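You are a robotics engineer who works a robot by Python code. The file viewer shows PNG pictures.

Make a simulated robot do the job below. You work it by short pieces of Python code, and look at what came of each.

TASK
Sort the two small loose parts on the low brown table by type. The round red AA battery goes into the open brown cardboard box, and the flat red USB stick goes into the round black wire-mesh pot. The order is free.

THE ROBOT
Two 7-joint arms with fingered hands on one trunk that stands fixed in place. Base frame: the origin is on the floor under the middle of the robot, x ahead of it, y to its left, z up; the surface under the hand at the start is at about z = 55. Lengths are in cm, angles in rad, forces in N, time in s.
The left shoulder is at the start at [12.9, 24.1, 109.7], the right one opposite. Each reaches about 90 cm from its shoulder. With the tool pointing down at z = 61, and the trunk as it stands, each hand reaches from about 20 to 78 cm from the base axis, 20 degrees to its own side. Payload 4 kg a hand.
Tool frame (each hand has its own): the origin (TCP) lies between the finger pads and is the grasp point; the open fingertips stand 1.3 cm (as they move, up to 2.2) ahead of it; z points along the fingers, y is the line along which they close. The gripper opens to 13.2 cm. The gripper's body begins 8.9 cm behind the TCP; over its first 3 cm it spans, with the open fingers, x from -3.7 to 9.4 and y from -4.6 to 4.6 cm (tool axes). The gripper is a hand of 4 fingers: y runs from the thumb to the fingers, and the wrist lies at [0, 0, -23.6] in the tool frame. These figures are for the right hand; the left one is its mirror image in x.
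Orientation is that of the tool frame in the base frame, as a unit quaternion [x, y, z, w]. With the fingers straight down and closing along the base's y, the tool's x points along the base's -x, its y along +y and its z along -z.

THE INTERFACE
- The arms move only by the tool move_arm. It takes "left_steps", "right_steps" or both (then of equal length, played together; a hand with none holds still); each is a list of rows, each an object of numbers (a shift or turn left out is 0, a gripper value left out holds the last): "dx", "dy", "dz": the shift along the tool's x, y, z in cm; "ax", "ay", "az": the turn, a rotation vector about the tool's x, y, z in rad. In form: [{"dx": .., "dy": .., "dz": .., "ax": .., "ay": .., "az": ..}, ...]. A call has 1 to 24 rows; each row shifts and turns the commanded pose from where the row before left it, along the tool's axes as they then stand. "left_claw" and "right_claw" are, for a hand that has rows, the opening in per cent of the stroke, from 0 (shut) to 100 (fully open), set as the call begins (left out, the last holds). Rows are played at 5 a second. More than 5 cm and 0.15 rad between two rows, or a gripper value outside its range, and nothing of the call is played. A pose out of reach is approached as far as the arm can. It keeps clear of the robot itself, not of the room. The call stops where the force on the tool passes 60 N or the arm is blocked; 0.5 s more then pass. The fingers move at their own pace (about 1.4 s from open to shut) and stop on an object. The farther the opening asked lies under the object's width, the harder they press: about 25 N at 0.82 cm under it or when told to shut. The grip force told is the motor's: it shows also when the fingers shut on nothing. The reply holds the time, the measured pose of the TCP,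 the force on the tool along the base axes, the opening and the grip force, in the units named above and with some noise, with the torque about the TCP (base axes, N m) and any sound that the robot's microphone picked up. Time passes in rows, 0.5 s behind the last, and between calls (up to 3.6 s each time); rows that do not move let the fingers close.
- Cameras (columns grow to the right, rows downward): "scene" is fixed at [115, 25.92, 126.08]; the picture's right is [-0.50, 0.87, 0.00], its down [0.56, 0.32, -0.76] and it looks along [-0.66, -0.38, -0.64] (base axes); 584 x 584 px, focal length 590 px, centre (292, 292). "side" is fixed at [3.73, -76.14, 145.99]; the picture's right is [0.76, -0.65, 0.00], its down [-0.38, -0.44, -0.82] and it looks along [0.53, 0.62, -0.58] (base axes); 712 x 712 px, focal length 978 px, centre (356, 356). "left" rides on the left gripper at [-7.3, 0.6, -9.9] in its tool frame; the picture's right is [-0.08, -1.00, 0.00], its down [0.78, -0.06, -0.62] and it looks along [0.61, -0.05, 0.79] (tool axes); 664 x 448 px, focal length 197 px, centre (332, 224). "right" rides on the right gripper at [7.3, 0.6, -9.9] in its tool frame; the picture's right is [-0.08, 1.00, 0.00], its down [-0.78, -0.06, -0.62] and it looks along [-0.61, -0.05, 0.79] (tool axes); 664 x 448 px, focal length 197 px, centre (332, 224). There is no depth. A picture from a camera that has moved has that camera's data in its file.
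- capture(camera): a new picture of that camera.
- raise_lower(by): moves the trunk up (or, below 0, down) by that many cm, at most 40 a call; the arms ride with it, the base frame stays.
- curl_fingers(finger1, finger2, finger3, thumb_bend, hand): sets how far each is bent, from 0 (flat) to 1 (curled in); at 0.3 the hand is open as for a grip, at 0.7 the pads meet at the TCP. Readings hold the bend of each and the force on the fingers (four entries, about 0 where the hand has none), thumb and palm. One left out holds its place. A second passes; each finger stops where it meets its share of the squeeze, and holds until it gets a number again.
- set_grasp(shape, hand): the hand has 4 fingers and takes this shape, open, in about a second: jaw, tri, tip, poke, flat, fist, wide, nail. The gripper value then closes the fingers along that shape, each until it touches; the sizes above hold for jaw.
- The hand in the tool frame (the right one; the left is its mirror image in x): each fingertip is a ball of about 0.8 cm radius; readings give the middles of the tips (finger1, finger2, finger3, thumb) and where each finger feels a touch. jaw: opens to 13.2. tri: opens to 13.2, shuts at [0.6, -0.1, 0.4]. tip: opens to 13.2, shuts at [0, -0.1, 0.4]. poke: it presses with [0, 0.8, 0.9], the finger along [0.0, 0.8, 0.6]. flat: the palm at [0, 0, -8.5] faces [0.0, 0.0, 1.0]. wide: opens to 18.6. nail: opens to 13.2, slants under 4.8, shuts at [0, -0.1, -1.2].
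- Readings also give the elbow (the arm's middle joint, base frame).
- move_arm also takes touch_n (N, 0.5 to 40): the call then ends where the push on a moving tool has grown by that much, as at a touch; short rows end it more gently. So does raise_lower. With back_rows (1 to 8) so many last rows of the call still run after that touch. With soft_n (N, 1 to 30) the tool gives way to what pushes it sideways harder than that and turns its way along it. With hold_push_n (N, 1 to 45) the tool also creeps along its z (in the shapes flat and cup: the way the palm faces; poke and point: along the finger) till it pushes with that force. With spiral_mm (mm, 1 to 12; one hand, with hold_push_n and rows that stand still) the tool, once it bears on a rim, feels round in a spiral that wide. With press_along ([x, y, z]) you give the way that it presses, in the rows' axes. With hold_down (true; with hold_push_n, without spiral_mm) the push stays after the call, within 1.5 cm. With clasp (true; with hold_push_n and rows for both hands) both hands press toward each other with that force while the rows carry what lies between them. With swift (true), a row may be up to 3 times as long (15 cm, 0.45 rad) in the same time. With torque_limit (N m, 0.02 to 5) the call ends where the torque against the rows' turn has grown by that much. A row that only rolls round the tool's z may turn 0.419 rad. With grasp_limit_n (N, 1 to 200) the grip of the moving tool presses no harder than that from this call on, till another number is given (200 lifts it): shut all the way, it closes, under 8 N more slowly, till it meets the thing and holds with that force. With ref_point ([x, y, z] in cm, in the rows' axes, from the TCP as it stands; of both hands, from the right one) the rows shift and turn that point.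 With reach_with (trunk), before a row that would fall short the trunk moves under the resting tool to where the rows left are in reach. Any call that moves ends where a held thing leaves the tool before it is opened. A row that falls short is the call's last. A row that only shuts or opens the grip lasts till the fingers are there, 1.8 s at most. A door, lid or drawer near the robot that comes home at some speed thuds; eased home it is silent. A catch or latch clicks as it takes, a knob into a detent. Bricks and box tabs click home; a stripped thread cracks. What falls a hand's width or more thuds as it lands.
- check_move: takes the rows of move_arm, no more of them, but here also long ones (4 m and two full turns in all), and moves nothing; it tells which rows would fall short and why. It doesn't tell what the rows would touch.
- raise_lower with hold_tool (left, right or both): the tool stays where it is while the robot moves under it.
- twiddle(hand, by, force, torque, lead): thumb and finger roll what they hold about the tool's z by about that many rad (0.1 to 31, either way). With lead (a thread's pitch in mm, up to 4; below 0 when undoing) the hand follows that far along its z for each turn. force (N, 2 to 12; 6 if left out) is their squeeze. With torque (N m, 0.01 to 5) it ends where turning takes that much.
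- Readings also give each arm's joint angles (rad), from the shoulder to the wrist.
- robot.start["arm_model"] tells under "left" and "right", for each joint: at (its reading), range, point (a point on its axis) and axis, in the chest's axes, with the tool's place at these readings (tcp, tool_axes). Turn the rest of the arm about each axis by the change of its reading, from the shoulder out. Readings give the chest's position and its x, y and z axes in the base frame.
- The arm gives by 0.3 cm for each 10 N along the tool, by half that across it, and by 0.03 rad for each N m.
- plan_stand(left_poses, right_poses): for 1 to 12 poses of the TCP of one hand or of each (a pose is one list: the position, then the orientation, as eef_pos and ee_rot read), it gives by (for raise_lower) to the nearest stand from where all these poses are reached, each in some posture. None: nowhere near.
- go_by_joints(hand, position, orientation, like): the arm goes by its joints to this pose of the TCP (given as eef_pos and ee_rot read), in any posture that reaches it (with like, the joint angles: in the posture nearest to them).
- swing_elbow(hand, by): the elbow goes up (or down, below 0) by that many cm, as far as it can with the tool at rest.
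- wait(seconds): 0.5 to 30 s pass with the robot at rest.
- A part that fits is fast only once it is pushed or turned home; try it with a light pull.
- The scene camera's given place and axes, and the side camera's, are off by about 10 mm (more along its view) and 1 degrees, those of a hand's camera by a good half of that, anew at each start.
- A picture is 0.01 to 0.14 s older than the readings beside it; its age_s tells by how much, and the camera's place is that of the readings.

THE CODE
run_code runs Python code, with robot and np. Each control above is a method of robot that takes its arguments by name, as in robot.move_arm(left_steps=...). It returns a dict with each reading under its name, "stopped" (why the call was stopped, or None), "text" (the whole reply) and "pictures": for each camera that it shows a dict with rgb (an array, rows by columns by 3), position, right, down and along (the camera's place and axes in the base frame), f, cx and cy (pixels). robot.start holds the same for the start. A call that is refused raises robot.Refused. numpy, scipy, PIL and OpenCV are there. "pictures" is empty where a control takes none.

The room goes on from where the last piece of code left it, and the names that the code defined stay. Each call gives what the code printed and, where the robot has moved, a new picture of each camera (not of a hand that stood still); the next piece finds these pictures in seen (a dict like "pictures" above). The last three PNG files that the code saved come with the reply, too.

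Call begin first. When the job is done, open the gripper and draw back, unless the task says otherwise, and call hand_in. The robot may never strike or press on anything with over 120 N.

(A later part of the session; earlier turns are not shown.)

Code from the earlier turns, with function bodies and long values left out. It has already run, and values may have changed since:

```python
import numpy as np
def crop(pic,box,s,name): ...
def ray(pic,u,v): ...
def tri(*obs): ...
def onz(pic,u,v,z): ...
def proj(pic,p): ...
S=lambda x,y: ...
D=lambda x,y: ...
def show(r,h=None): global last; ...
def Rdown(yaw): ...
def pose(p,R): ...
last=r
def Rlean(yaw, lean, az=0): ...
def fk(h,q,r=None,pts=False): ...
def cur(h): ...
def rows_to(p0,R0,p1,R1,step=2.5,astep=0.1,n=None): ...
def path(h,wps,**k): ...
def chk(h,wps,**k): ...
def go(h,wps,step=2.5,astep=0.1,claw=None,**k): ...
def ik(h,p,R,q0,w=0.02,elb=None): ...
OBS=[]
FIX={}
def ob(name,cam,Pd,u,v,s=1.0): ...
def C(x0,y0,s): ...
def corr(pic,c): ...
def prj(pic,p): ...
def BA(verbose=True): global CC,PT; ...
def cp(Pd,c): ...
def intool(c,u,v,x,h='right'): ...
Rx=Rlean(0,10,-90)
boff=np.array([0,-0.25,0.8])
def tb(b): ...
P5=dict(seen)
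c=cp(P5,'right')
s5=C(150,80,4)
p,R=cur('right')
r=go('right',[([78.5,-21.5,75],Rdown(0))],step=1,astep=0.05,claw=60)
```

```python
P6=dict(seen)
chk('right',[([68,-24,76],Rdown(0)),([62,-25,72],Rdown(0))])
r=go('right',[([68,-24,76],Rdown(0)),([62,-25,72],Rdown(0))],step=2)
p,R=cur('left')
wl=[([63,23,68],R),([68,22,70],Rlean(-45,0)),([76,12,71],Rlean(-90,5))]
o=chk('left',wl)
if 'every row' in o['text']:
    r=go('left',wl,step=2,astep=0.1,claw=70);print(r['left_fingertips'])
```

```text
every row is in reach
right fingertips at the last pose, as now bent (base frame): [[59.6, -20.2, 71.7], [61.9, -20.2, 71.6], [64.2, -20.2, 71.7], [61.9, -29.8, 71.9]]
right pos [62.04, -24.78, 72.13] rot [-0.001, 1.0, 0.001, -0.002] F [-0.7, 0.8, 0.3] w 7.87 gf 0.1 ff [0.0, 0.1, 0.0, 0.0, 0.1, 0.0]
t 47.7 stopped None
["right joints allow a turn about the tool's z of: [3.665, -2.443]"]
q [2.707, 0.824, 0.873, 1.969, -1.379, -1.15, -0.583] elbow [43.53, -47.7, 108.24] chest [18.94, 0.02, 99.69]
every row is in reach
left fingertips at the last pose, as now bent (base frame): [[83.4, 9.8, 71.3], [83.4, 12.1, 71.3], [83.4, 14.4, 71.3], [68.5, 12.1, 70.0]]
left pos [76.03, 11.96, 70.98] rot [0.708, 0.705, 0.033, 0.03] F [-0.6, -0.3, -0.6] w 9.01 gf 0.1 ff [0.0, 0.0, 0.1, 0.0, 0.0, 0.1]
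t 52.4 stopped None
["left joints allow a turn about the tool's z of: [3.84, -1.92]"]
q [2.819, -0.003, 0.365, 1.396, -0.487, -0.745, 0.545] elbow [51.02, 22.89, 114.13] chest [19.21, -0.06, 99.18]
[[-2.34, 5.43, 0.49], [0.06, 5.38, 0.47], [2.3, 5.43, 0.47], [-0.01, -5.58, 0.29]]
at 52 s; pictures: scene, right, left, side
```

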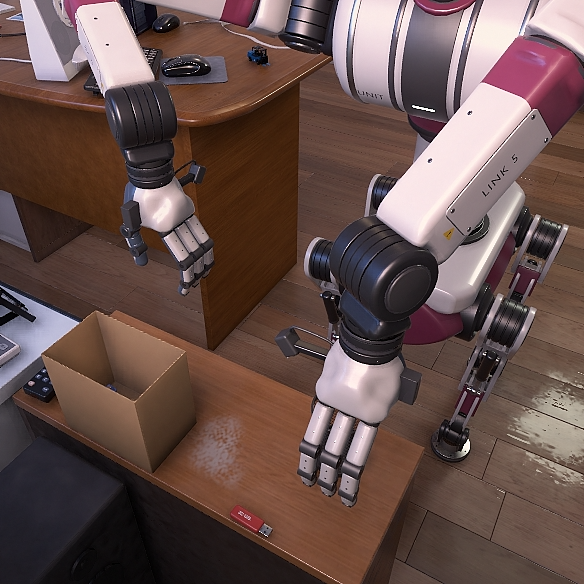

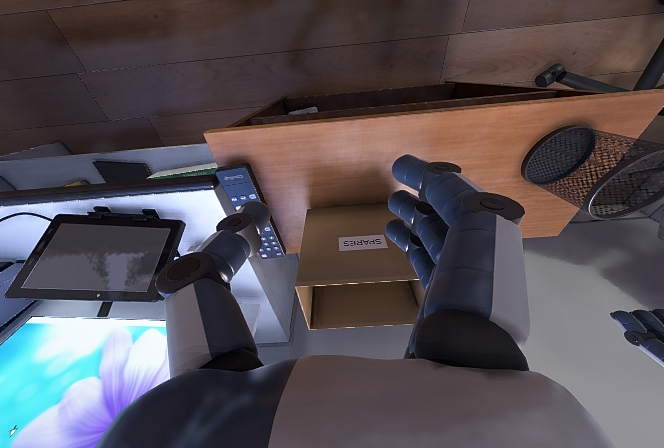

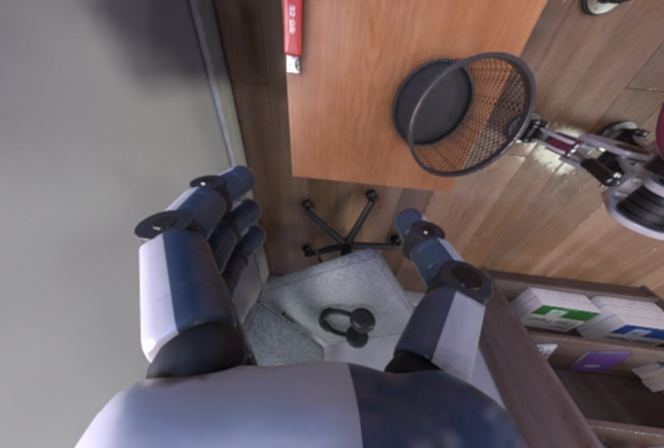

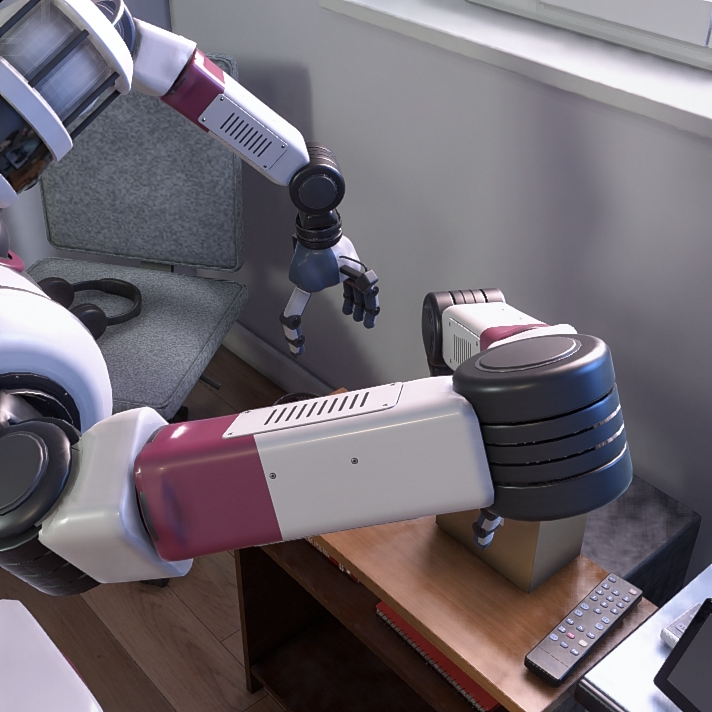

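```python
P7=dict(seen)
r=go('right',[([57,-26,67],Rlean(0,-16))],step=2)
r=robot.swing_elbow(hand='right',by=10);show(r,'right');print(r['right_elbow'])
Ru=Rdown(-90)
o=chk('left',[([78.3,1.5,69],Ru),([78.3,1.5,62],Ru),([78.3,1.5,56.5],Ru)])
print(ik('left',np.array([78.3,1.5,56.5]),Ru,np.array(last['left_joint angles'])))
print(ik('left',np.array([78.0,0.2,54.8]),Ru,np.array(last['left_joint angles'])))
r=go('left',[([78.3,1.5,69],Ru),([78.3,1.5,63],Ru)],step=1.5)
print(r['left_fingertips'])
```

```text
right pos [56.82, -26.06, 67.22] rot [-0.002, 0.99, -0.002, -0.14] F [0.0, -0.5, -0.3] w 7.87 gf 0.0 ff [0.0, 0.1, 0.0, 0.1, 0.0, 0.0]
t 53.7 stopped None
["right joints allow a turn about the tool's z of: [5.061, -2.269]"]
q [2.616, 0.801, 0.831, 1.901, -1.215, -1.225, -0.702] elbow [45.14, -47.16, 105.19] chest [19.19, -0.04, 99.19]
right pos [56.93, -26.12, 67.17] rot [0.0, 0.99, 0.0, -0.139] F [0.9, -0.1, 1.3] w 7.88 gf 0.0 ff [0.1, 0.0, 0.1, 0.0, 0.0, 0.0]
t 55.0 stopped None
[47.64, -38.0, 114.43]
every row is in reach
left fingertips at the last pose, as now bent (base frame): [[83.6, -0.8, 56.0], [83.6, 1.5, 56.0], [83.6, 3.8, 56.0], [72.6, 1.5, 56.2]]
(array([ 2.242, -0.251,  0.394,  0.655, -0.48 , -0.978,  0.536]), 0.0, 0.0, array([53.7, 14.5, 95.6]))
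(array([ 2.169, -0.286,  0.387,  0.554, -0.487, -1.003,  0.536]), 0.0, 0.0, array([53.1, 13.3, 93.2]))
left pos [78.04, 1.53, 62.85] rot [0.708, 0.707, -0.002, -0.001] F [0.9, -0.2, -0.2] w 9.01 gf 0.1 ff [0.0, 0.0, 0.0, 0.1, 0.1, 0.0]
t 57.9 stopped None
["left joints allow a turn about the tool's z of: [3.665, -0.698]"]
q [2.421, -0.232, 0.407, 0.813, -0.428, -0.995, 0.546] elbow [53.82, 15.21, 101.65] chest [19.16, 0.05, 99.52]
[[-2.34, 5.43, 0.49], [0.06, 5.38, 0.47], [2.3, 5.43, 0.47], [-0.01, -5.58, 0.29]]
at 58 s; pictures: scene, right, left, side
```

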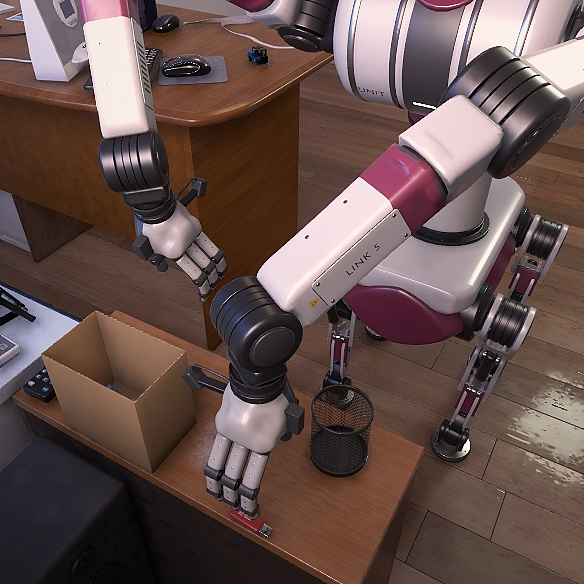

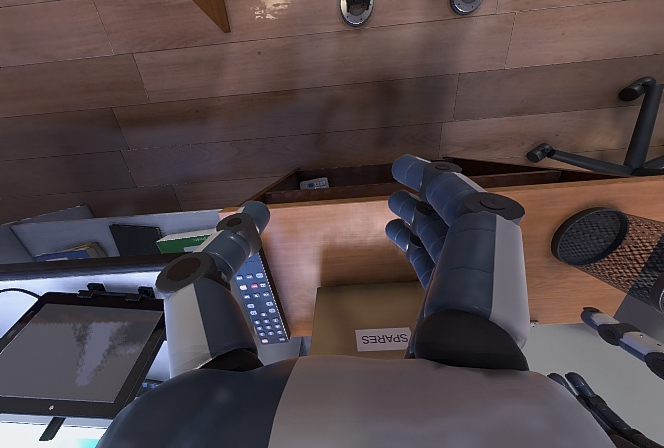

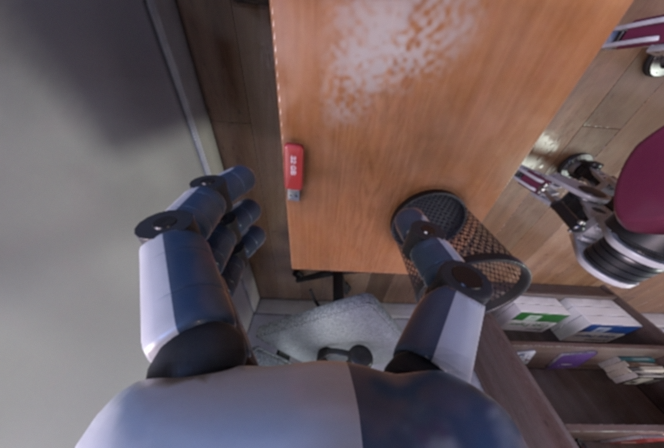

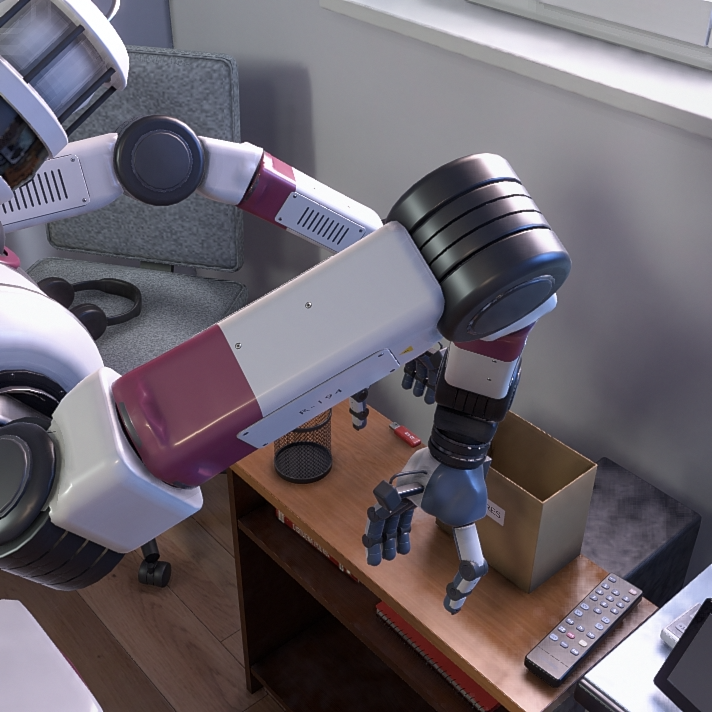

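```python
P8=dict(seen);r8=last
crop(P8['left'],(190,120,450,290),5,'a.png')
crop(P8['scene'],(190,450,310,560),8,'b.png')
crop(P7['left'],(260,0,560,210),4,'c.png')
p,R=cur('left')
for t in last['left_fingertips']: print(t,*[prj(cp(P8,c),p+R.apply(t)).round(1) for c in ['left','scene','side']])
for n in ['um','ur','tfl','pt']: print(n,prj(cp(P8,'left'),PT[n]).round(1),prj(cp(P7,'left'),PT[n]).round(1))
```

```text
[-2.34, 5.43, 0.49] [238.9 182.2] [223.1 492.8] [428.7 398.8]
[0.06, 5.38, 0.47] [247.4 215.3] [240.3 501.7] [416.6 391. ]
[2.3, 5.43, 0.47] [252.6 239.8] [256.3 511. ] [406.  383.7]
[-0.01, -5.58, 0.29] [409.8 225.8] [287.2 433.2] [358.6 421.5]
um [290.8 200.7] [290.3  70. ]
ur [290.6 145.8] [289.7 -12. ]
tfl [296.6 271.9] [296.3 173.6]
pt [467.3 292.7] [464.9 123.2]
at 58 s; pictures: a.png, b.png, c.png
```

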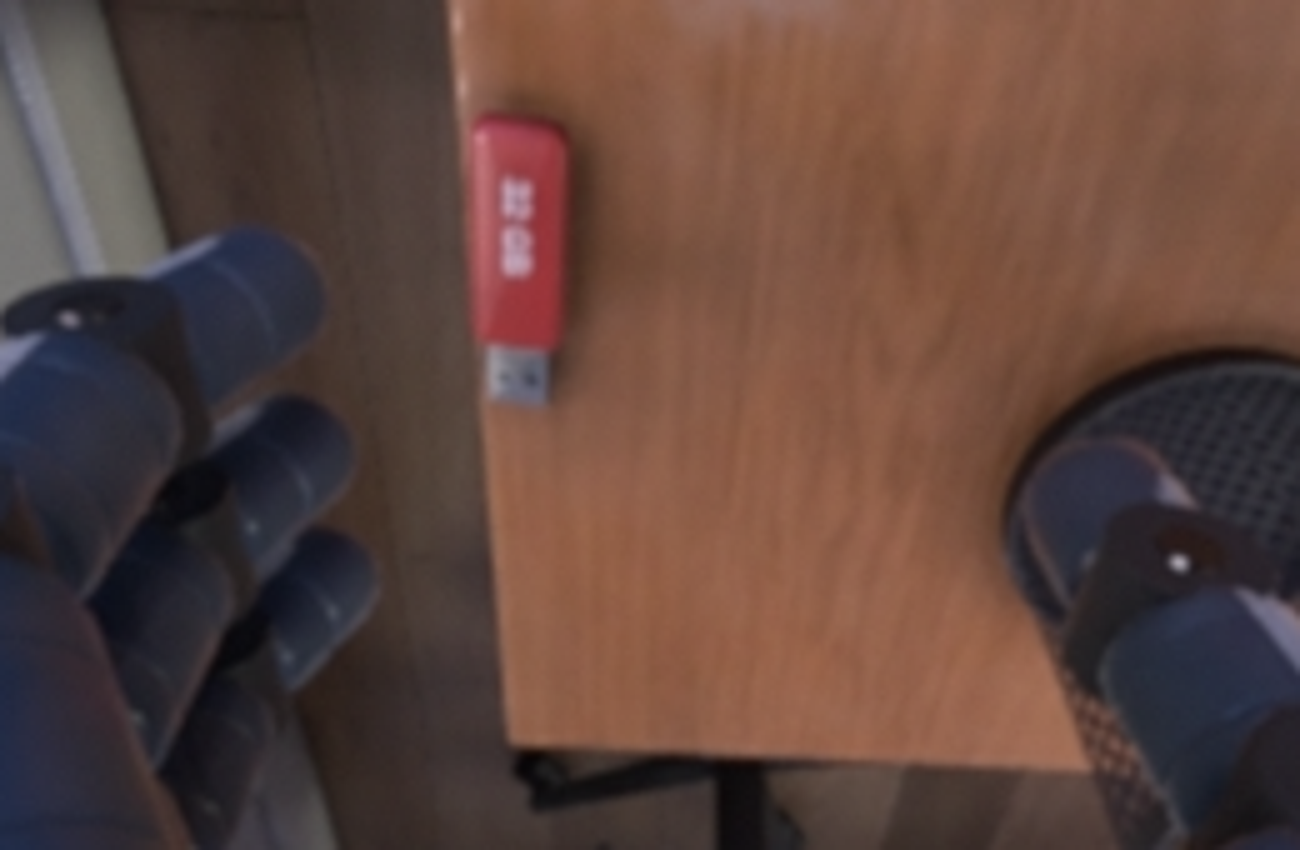

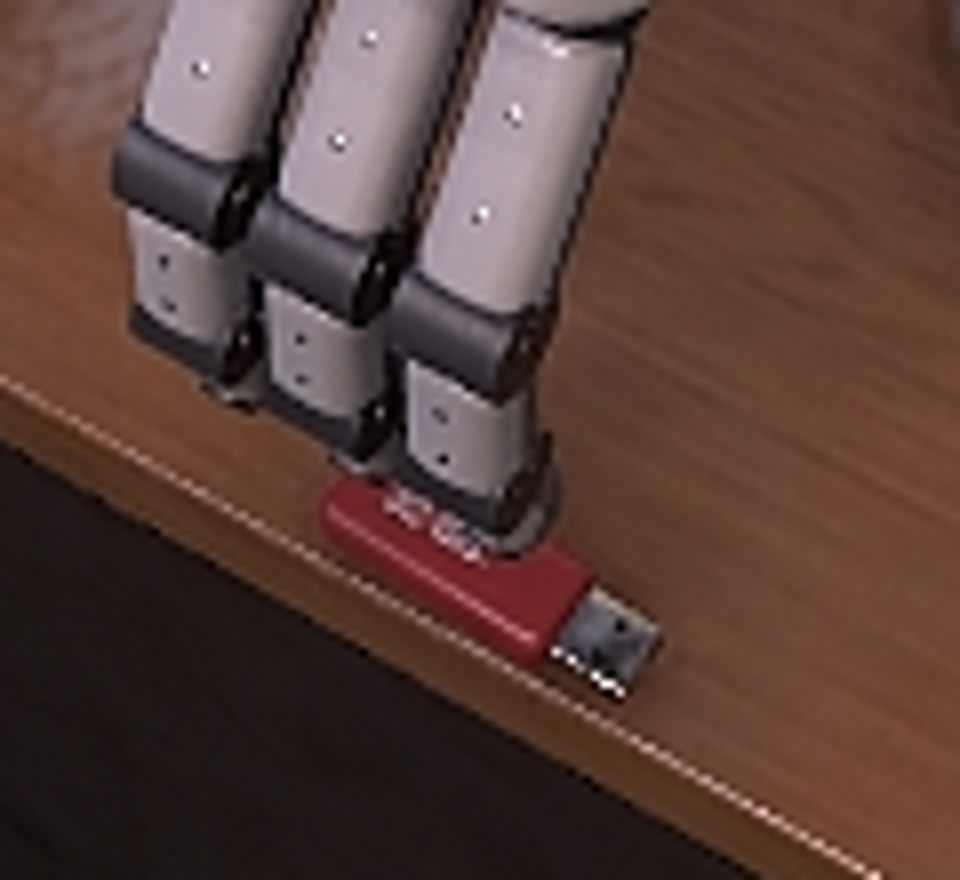

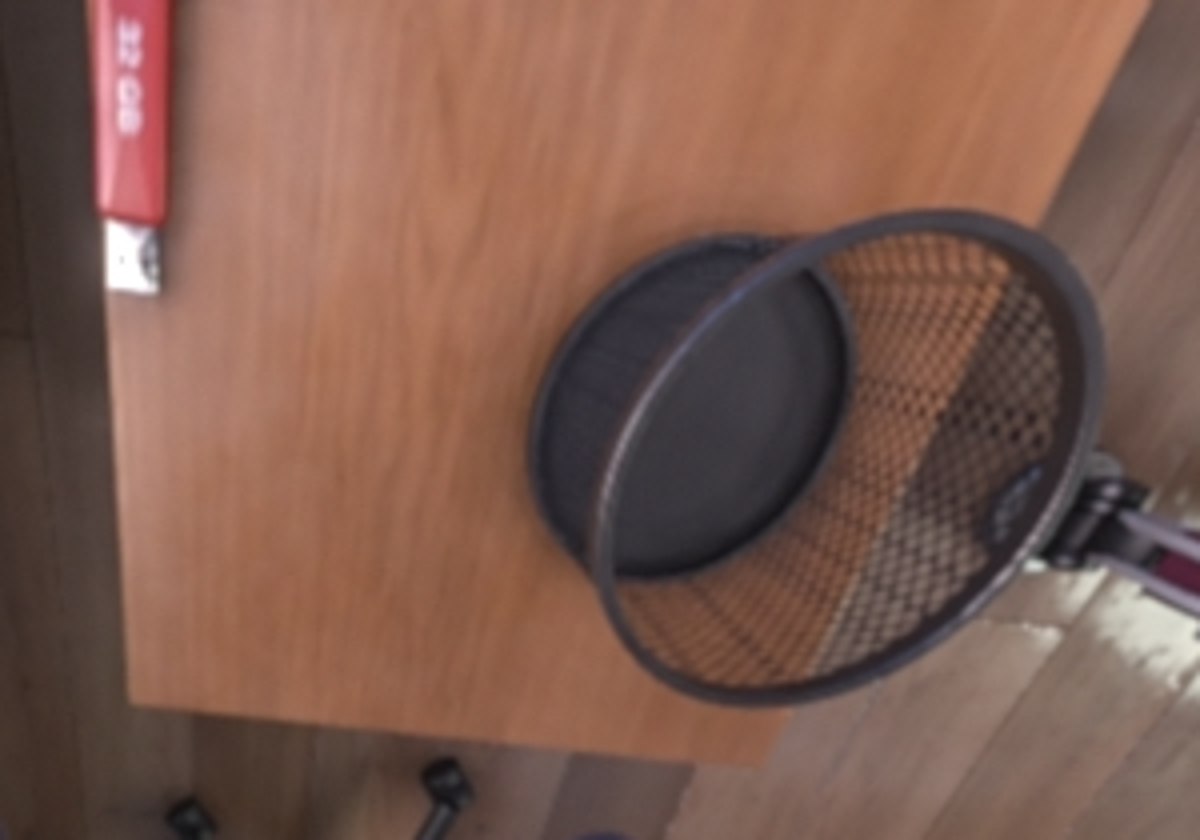

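```python
s8=C(190,120,5);s8S=C(190,450,8);s7=C(260,0,4)
p,R=cur('left')
FIX['lf1']=p+R.apply([-2.3,5.4,.48]);FIX['lf2']=p+R.apply([0,5.4,.48]);FIX['lf3']=p+R.apply([2.3,5.4,.48]);FIX['lth']=p+R.apply([0,-5.58,.35])
ob('lf1','left',P8,*s8(250,298));ob('lf2','left',P8,*s8(292,455));ob('lf3','left',P8,*s8(326,582));ob('lth','left',P8,*s8(1098,512))
ob('um','left',P8,*s8(520,402));ob('ur','left',P8,*s8(520,124));ob('um','left',P7,*s7(132,294))
ob('tfl','left',P8,*s8(508,745));ob('tfl','left',P7,*s7(130,703));ob('tnl','left',P7,*s7(760,767))
OBS[:]=[o for o in OBS if not (o[0]=='tfl' and o[1]=='right')]
BA()
c=cp(P8,'left')
for n,uv,z in [('far side red',(474,135),55.65),('far side',(476,335),55.65),('near side red',(568,140),55.3),('near side',(563,335),55.3),('edge',(450,0),55),('edge',(484,420),55),('edge',(508,745),55),('end',(520,118),55.4),('body end',(520,346),55.8)]:
    print(n,onz(c,*s8(*uv),z))
c=cp(P7,'left')
rim=[(597,540),(640,408),(735,292),(850,233),(960,220),(1055,270),(1092,370),(1070,490),(985,600),(870,673),(760,698),(660,670),(610,605)]
def circ(c,uvs,z):
    q=np.array([onz(c,*uv,z)[:2] for uv in uvs]);A=np.c_[2*q,np.ones(len(q))];s=np.linalg.lstsq(A,(q**2).sum(1),rcond=None)[0];return s[:2].round(2),np.sqrt(s[2]+s[:2]@s[:2]).round(2)
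for z in [64,64.3,64.6]: print(z,circ(c,[s7(*u) for u in rim],z))
print('base',circ(c,[s7(*u) for u in [(533,450),(560,345),(640,265),(740,237),(825,280),(853,370),(820,470),(740,550),(650,578),(565,545)]],55.3))
```

```text
rms 0.52 [('pt', 'left', [-0.6, 1.6]), ('lf1', 'left', [1.7, 0.2]), ('um', 'left', [-0.2, -1.6])]
scene [ 0.401 -1.047  2.264  0.003  0.005 -0.004]
side [ 0.09  -0.056  0.472  0.005  0.007 -0.003]
right [ 0.023  0.351 -0.438 -0.001  0.008  0.006]
left [ 0.526 -0.02  -0.749 -0.002 -0.007  0.001]
bbnl [ 72.57 -13.76  54.96]
bbnr [ 72.59 -29.49  55.19]
br [65.18 -7.32 55.77]
bs [60.81 -9.5  55.71]
btfl [ 82.32 -13.69  69.78]
btfr [ 82.33 -29.39  69.88]
btnl [ 72.54 -13.68  69.83]
btnr [ 72.57 -29.48  69.88]
pt [66.7   6.6  64.26]
tfl [82.64 16.94 54.68]
tnl [59.71 16.77 54.68]
tnr [ 59.76 -41.31  54.68]
um [81.73  4.74 55.43]
ur [81.42 -0.97 55.54]
far side red [82.13 -0.76 55.65]
far side [82.38  3.13 55.65]
near side red [80.54 -0.69 55.3 ]
near side [80.7   3.19 55.3 ]
edge [82.5  -2.74 55.  ]
edge [82.51  5.54 55.  ]
edge [82.59 16.6  55.  ]
end [81.35 -1.03 55.4 ]
body end [81.49  3.23 55.8 ]
64 (array([66.38,  6.77]), np.float64(4.05))
64.3 (array([66.53,  6.73]), np.float64(3.98))
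64.6 (array([66.68,  6.68]), np.float64(3.91))
base (array([66.49,  6.7 ]), np.float64(4.04))
at 58 s; pictures: none, as the robot has not moved
```

```python
r=go('left',[([78.4,0.3,61],Ru)],step=1,claw=76)
r=go('left',[([78.4,0.3,58],Ru)],step=0.7,touch_n=3)
print(r['left_fingertips'])
crop(robot.capture(camera='left')['pictures']['left'],(190,120,450,290),5,'a.png')
crop(robot.capture(camera='scene')['pictures']['scene'],(180,450,310,570),8,'b.png')
```

```text
left pos [78.64, 0.26, 61.07] rot [0.708, 0.707, 0.0, -0.001] F [-0.2, -0.3, 0.3] w 9.6 gf 0.2 ff [0.1, 0.1, 0.0, 0.0, 0.0, 0.0]
t 58.9 stopped None
["left joints allow a turn about the tool's z of: [3.665, -0.175]"]
q [2.339, -0.267, 0.394, 0.693, -0.429, -1.03, 0.538] elbow [53.4, 13.95, 98.85] chest [19.16, 0.05, 99.52]
left pos [78.35, 0.35, 58.14] rot [0.705, 0.71, 0.002, 0.0] F [-0.2, 0.1, -0.4] w 9.6 gf 0.1 ff [0.0, 0.0, 0.0, 0.0, 0.1, 0.0]
t 60.5 stopped None
["left joints allow a turn about the tool's z of: [3.665, 0.0]"]
q [2.271, -0.281, 0.37, 0.648, -0.438, -1.0, 0.548] elbow [53.41, 14.01, 96.45] chest [19.17, 0.05, 99.51]
[[-2.31, 5.73, 0.54], [-0.02, 5.79, 0.56], [2.31, 5.79, 0.47], [-0.02, -5.85, 0.3]]
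at 61 s; pictures: scene, left, side, a.png, b.png
```

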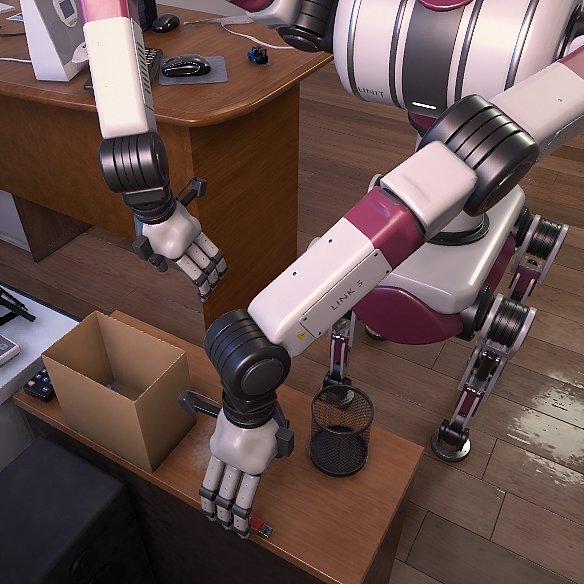

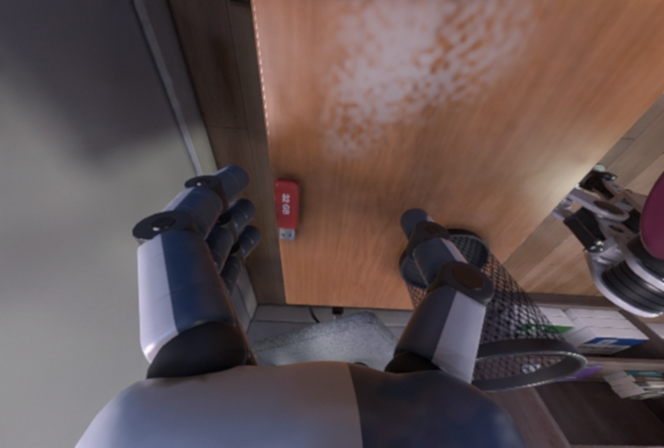

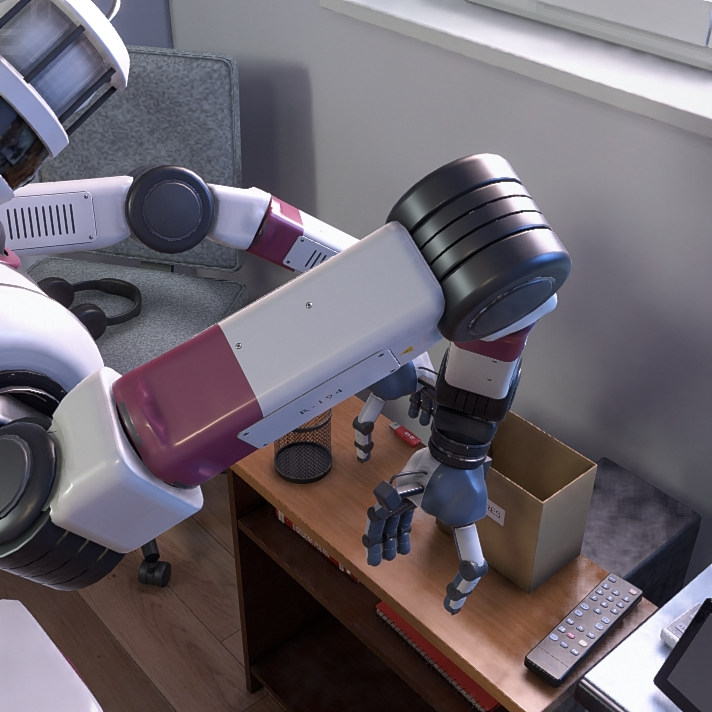

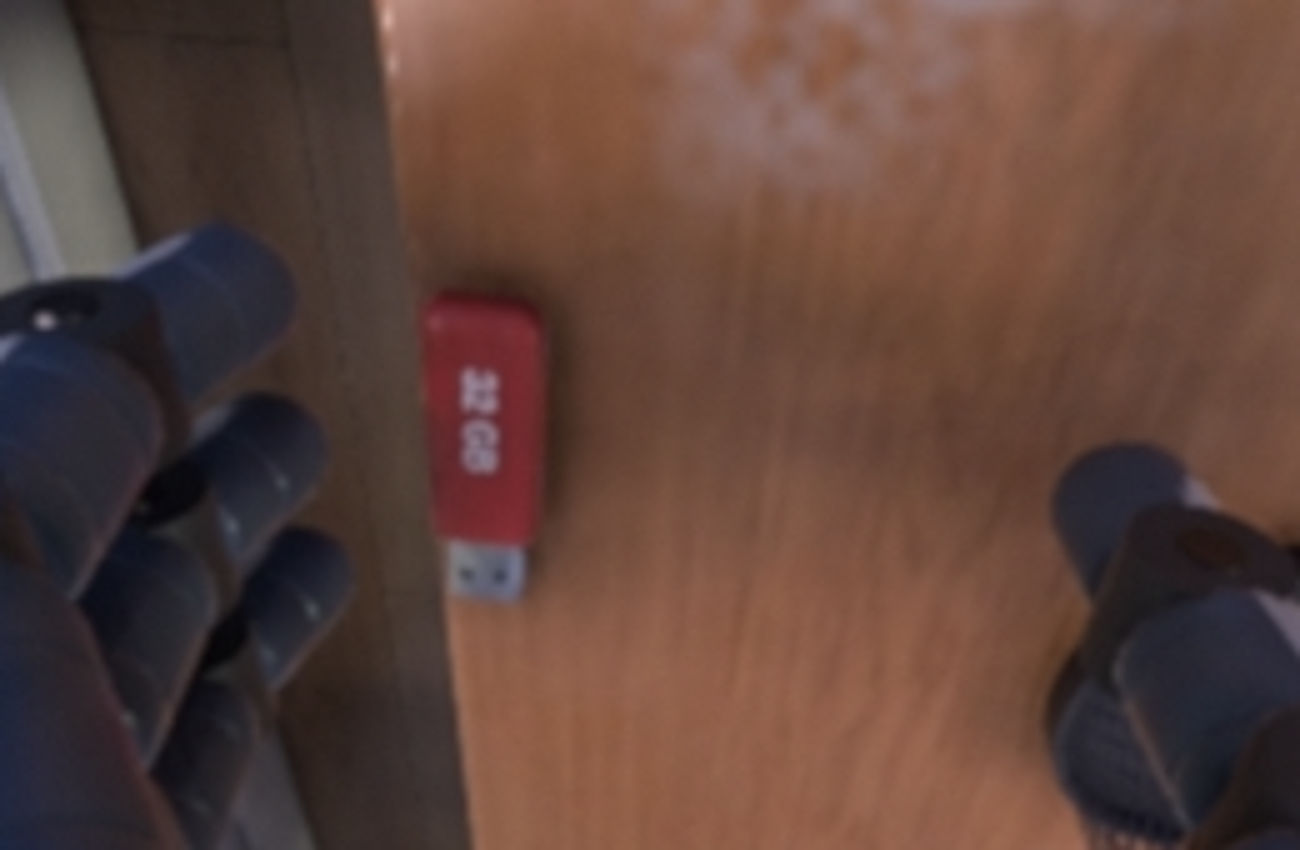

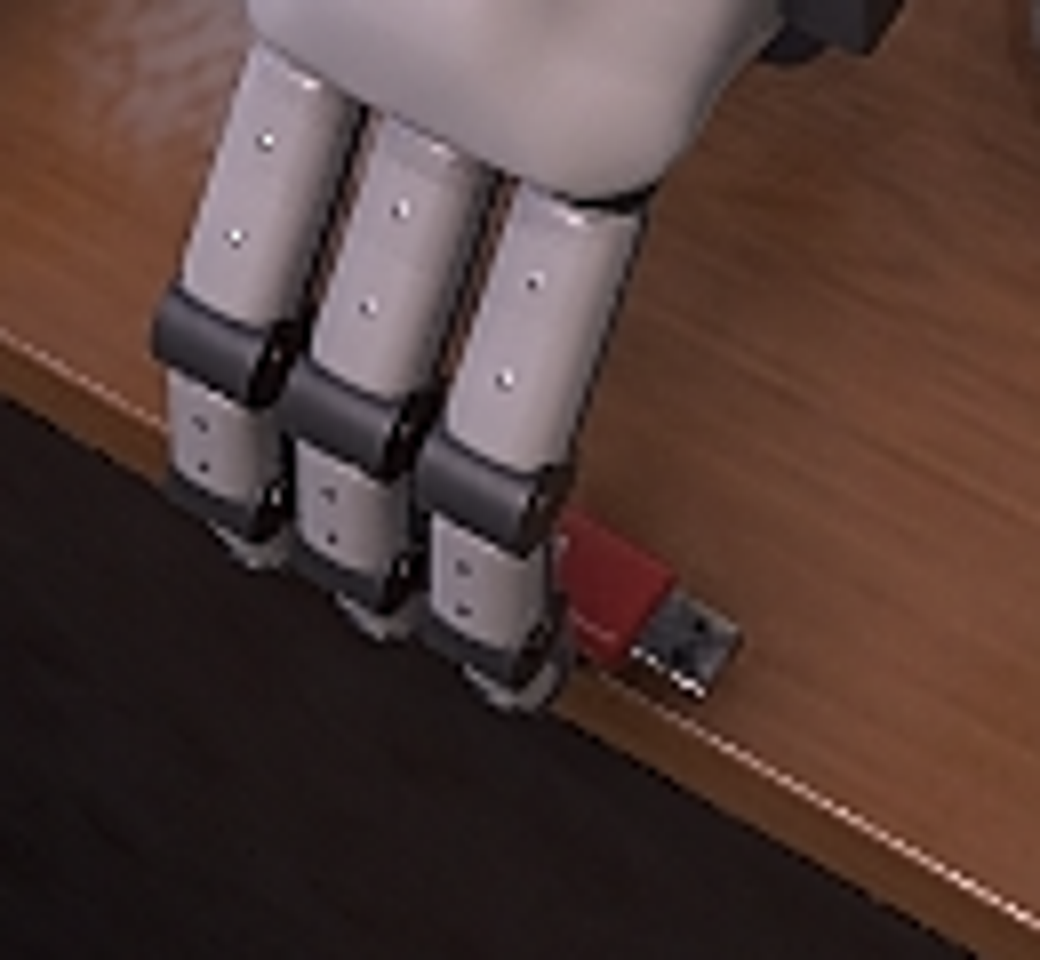

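```python
c=cp(seen,'left')
for n,uv,z in [('far side red',(425,318),55.7),('far side',(438,530),55.7),('near side red',(545,320),55.3),('near side',(540,530),55.3),('end',(485,297),55.3),('body end',(488,542),55.8)]:
    print(n,onz(c,*s8(*uv),z))
chk('left',[([78.3,0.3,55.9],Ru)],step=0.2)
r=go('left',[([78.3,0.3,55.9],Ru)],step=0.15,touch_n=2.5)
print(r['left_fingertips'],r.get('left_touch'))
crop(robot.capture(camera='left')['pictures']['left'],(190,120,450,290),5,'a.png')
```

```text
far side red [82.21 -0.78 55.7 ]
far side [82.38  3.15 55.7 ]
near side red [80.56 -0.68 55.3 ]
near side [80.74  3.33 55.3 ]
end [81.42 -0.97 55.3 ]
body end [81.54  3.25 55.8 ]
every row is in reach
left fingertips at the last pose, as now bent (base frame): [[84.2, -2.0, 55.3], [84.2, 0.3, 55.3], [84.2, 2.6, 55.3], [72.5, 0.4, 55.5]]
left pos [78.35, 0.34, 56.24] rot [0.707, 0.707, 0.002, -0.002] F [-1.1, 0.1, -0.4] w 9.66 gf 0.0 ff [0.0, 0.0, 0.0, 0.0, 0.2, 0.1]
t 63.8 stopped stopped in row 14 (left hand): the force on the tool changed by as much as was asked; the commanded pose now lies on the row's line, as far along as the tool got
["left joints allow a turn about the tool's z of: [3.665, 0.0]", "stopped in row 14 (left hand): the force on the tool changed by as much as was asked; the commanded pose now lies on the row's line, as far along as the tool got"]
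q [2.199, -0.274, 0.419, 0.572, -0.515, -1.019, 0.543] elbow [53.31, 13.84, 94.07] chest [19.17, 0.05, 99.5]
[[-2.31, 5.73, 0.54], [-0.02, 5.79, 0.56], [2.31, 5.79, 0.47], [-0.03, -6.02, 0.31]] None
at 64 s; pictures: scene, left, side, a.png
```

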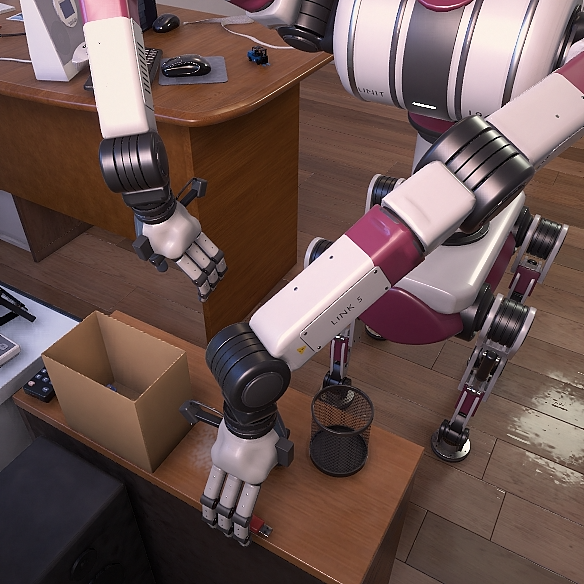

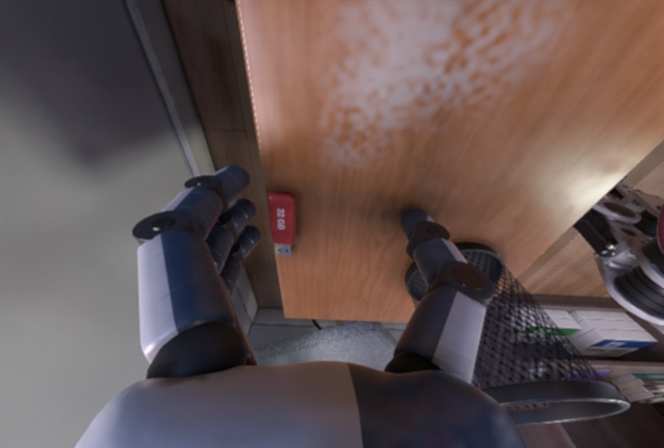

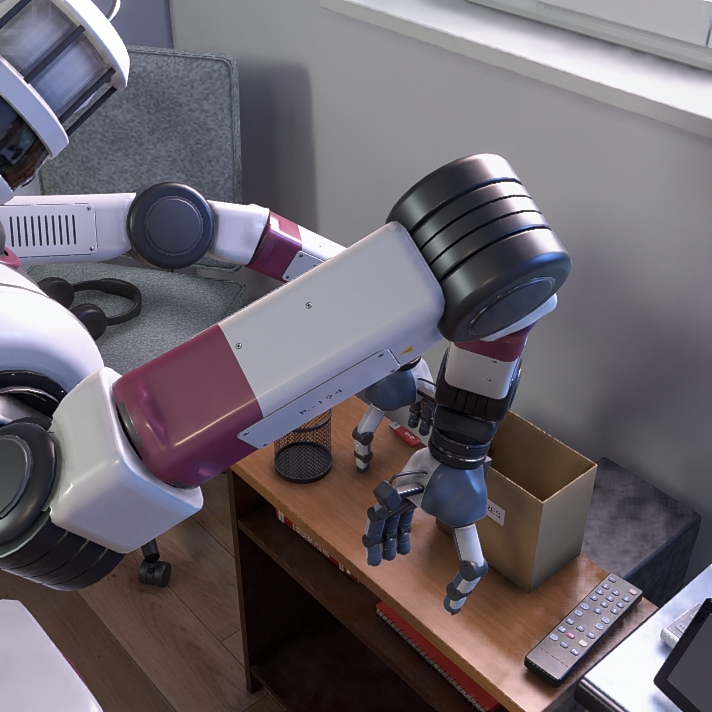

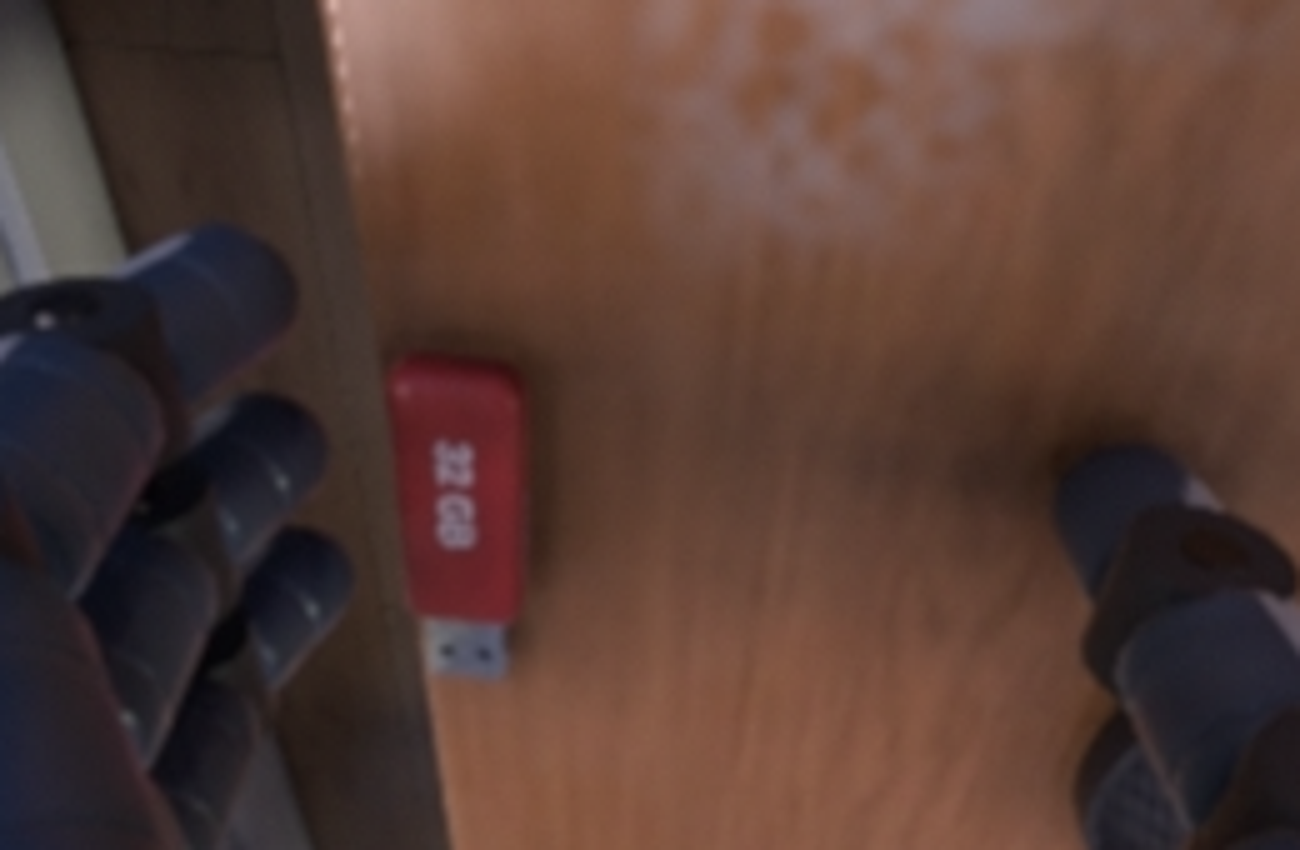

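```python
r=robot.move_arm(left_steps=[{'dz':-0.27},{}]);show(r,'left')
for cl in [66,58,50]:
    r=robot.move_arm(left_steps=[{}]*2,left_claw=cl,grasp_limit_n=4);show(r,'left');print(r['left_fingertips'],r.get('left_touch'))
crop(robot.capture(camera='left')['pictures']['left'],(190,120,450,290),5,'a.png')
crop(robot.capture(camera='scene')['pictures']['scene'],(180,450,310,570),8,'b.png')
```

```text
left pos [78.42, 0.3, 56.55] rot [0.708, 0.707, 0.002, -0.001] F [0.0, 0.2, -0.1] w 9.66 gf 0.1 ff [0.0, 0.0, 0.0, 0.0, 0.1, 0.0]
t 64.4 stopped None
left pos [78.44, 0.31, 56.55] rot [0.707, 0.707, 0.002, -0.001] F [0.7, 0.0, 0.1] w 8.65 gf 0.1 ff [0.0, 0.1, 0.1, 0.1, 0.1, 0.1]
t 65.6 stopped None
[[-2.25, 5.09, 0.53], [-0.02, 5.08, 0.54], [2.38, 5.07, 0.52], [-0.01, -5.37, 0.43]] None
left pos [78.44, 0.31, 56.55] rot [0.707, 0.707, 0.002, -0.001] F [0.6, -0.1, 0.5] w 7.57 gf 0.1 ff [0.0, 0.1, 0.0, 0.0, 0.1, 0.0]
t 66.8 stopped None
[[-2.26, 4.46, 0.5], [-0.02, 4.5, 0.57], [2.28, 4.46, 0.47], [-0.01, -4.79, 0.41]] None
left pos [78.44, 0.31, 56.55] rot [0.707, 0.707, 0.002, -0.001] F [-0.5, 0.3, 0.2] w 6.65 gf 0.0 ff [0.1, 0.1, 0.0, 0.1, 0.0, 0.0]
t 68.0 stopped None
[[-2.3, 4.11, 0.49], [-0.01, 4.14, 0.49], [2.36, 4.08, 0.5], [-0.07, -4.29, 0.39]] None
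at 68 s; pictures: scene, left, side, a.png, b.png
```

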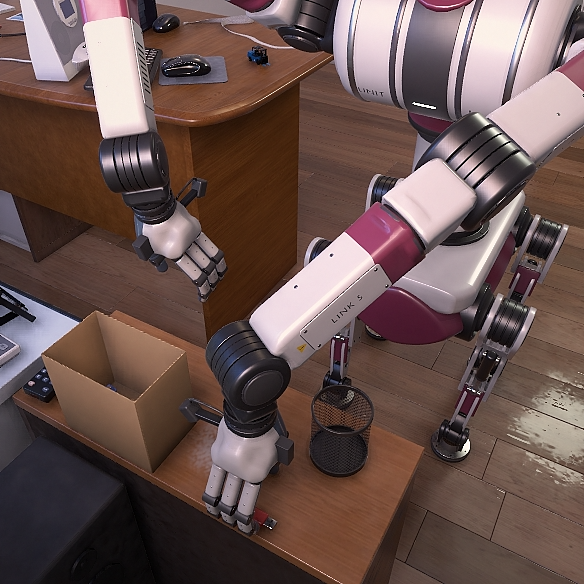

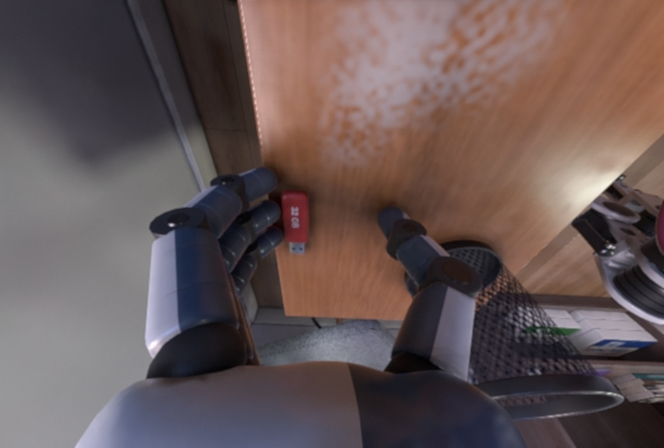

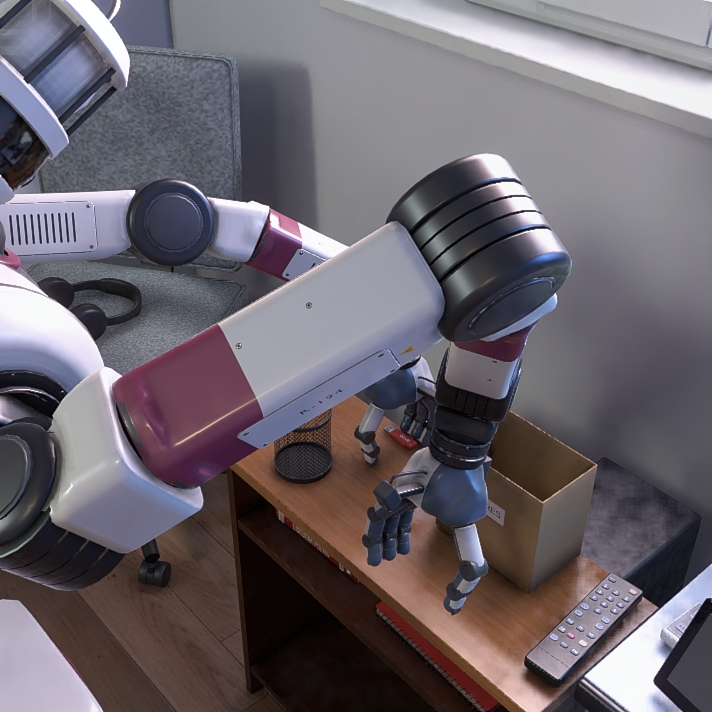

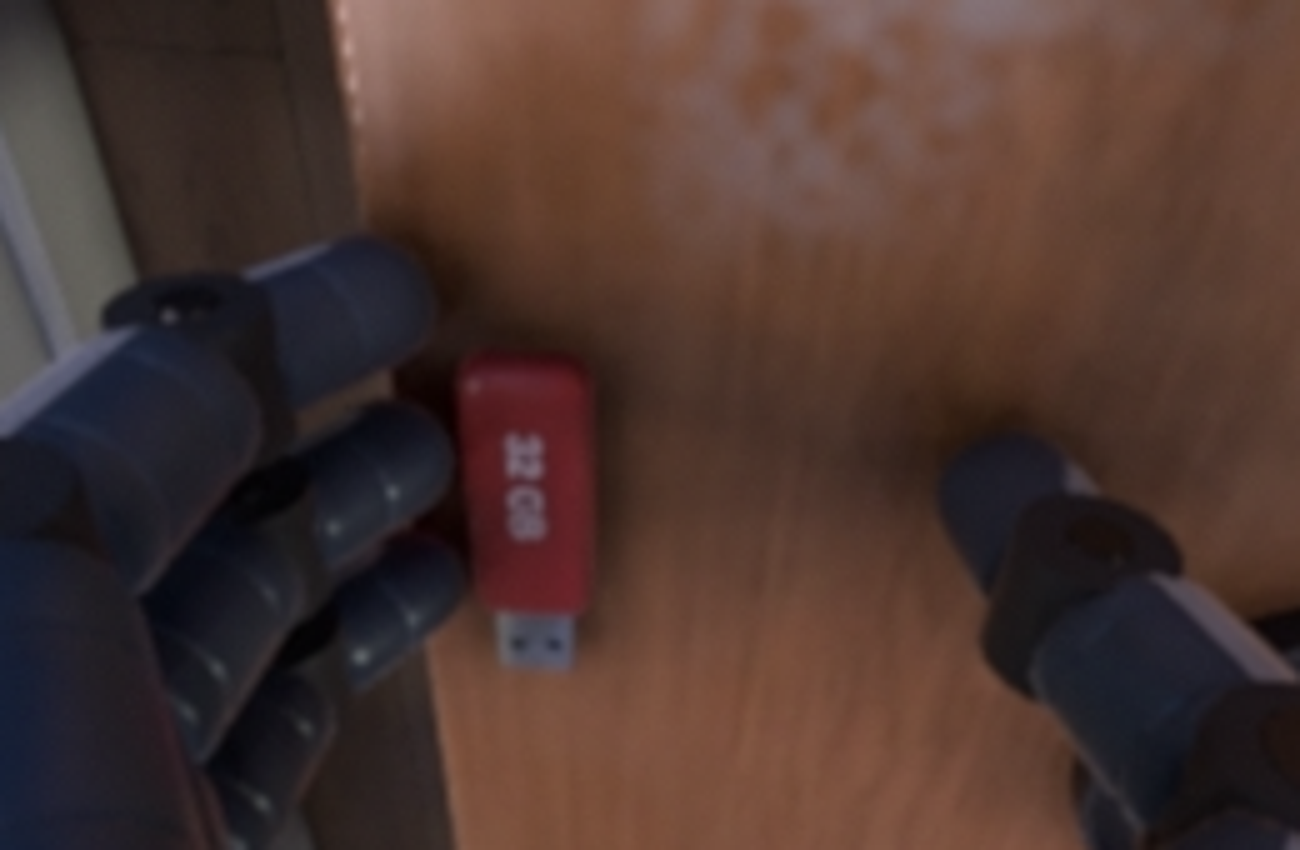

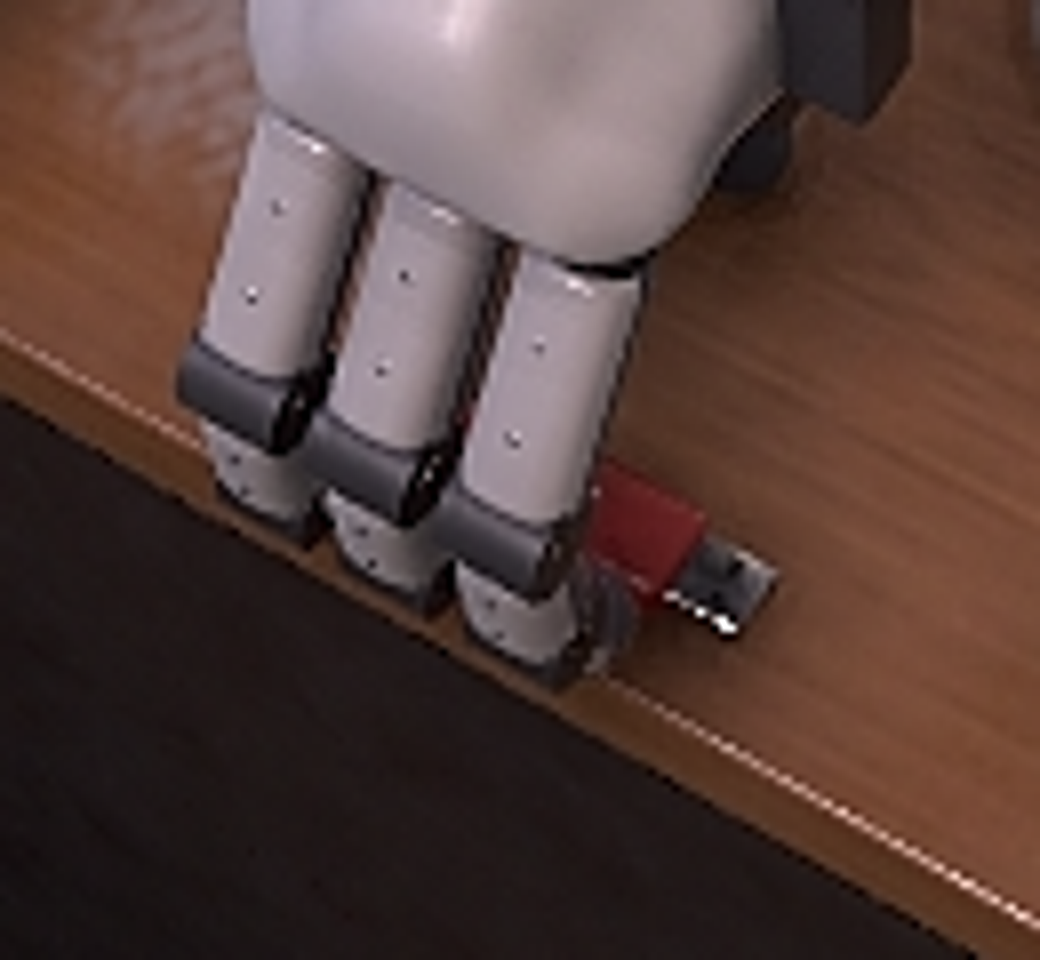

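```python
for cl in [44,38,32,26]:
    r=robot.move_arm(left_steps=[{}]*2,left_claw=cl);show(r,'left')
r=robot.move_arm(left_steps=[{'dy':-0.2}]*8,touch_n=4);show(r,'left');print(r['left_fingertips'],r.get('left_touch'))
crop(robot.capture(camera='left')['pictures']['left'],(190,120,450,290),5,'a.png')
```

```text
left pos [78.44, 0.31, 56.55] rot [0.707, 0.707, 0.002, -0.001] F [-0.1, -0.4, 0.4] w 5.79 gf 0.0 ff [0.1, 0.1, 0.0, 0.0, 0.1, 0.1]
t 69.3 stopped None
left pos [78.44, 0.31, 56.55] rot [0.707, 0.707, 0.002, -0.001] F [1.1, 0.1, 1.0] w 5.03 gf 0.1 ff [0.1, 0.0, 0.0, 0.1, 0.0, 0.0]
t 70.6 stopped None
left pos [78.44, 0.31, 56.55] rot [0.707, 0.707, 0.002, -0.001] F [-0.8, 0.3, 0.3] w 4.15 gf 0.0 ff [0.1, 0.1, 0.1, 0.0, 0.0, 0.0]
t 71.5 stopped None
left pos [78.44, 0.31, 56.55] rot [0.707, 0.707, 0.002, -0.001] F [0.0, -0.1, -0.1] w 3.54 gf 0.2 ff [0.0, 0.0, 0.1, 0.0, 0.0, 0.1]
t 72.8 stopped None
left pos [76.7, 0.29, 56.62] rot [0.708, 0.706, 0.0, -0.001] F [0.0, -0.1, 0.2] w 3.58 gf 0.0 ff [0.0, 0.0, 0.0, 0.1, 0.0, 0.1]
t 74.8 stopped None
[[-2.32, 2.53, 0.47], [-0.03, 2.49, 0.45], [2.25, 2.52, 0.48], [-0.02, -2.73, 0.31]] None
at 75 s; pictures: scene, left, side, a.png
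```

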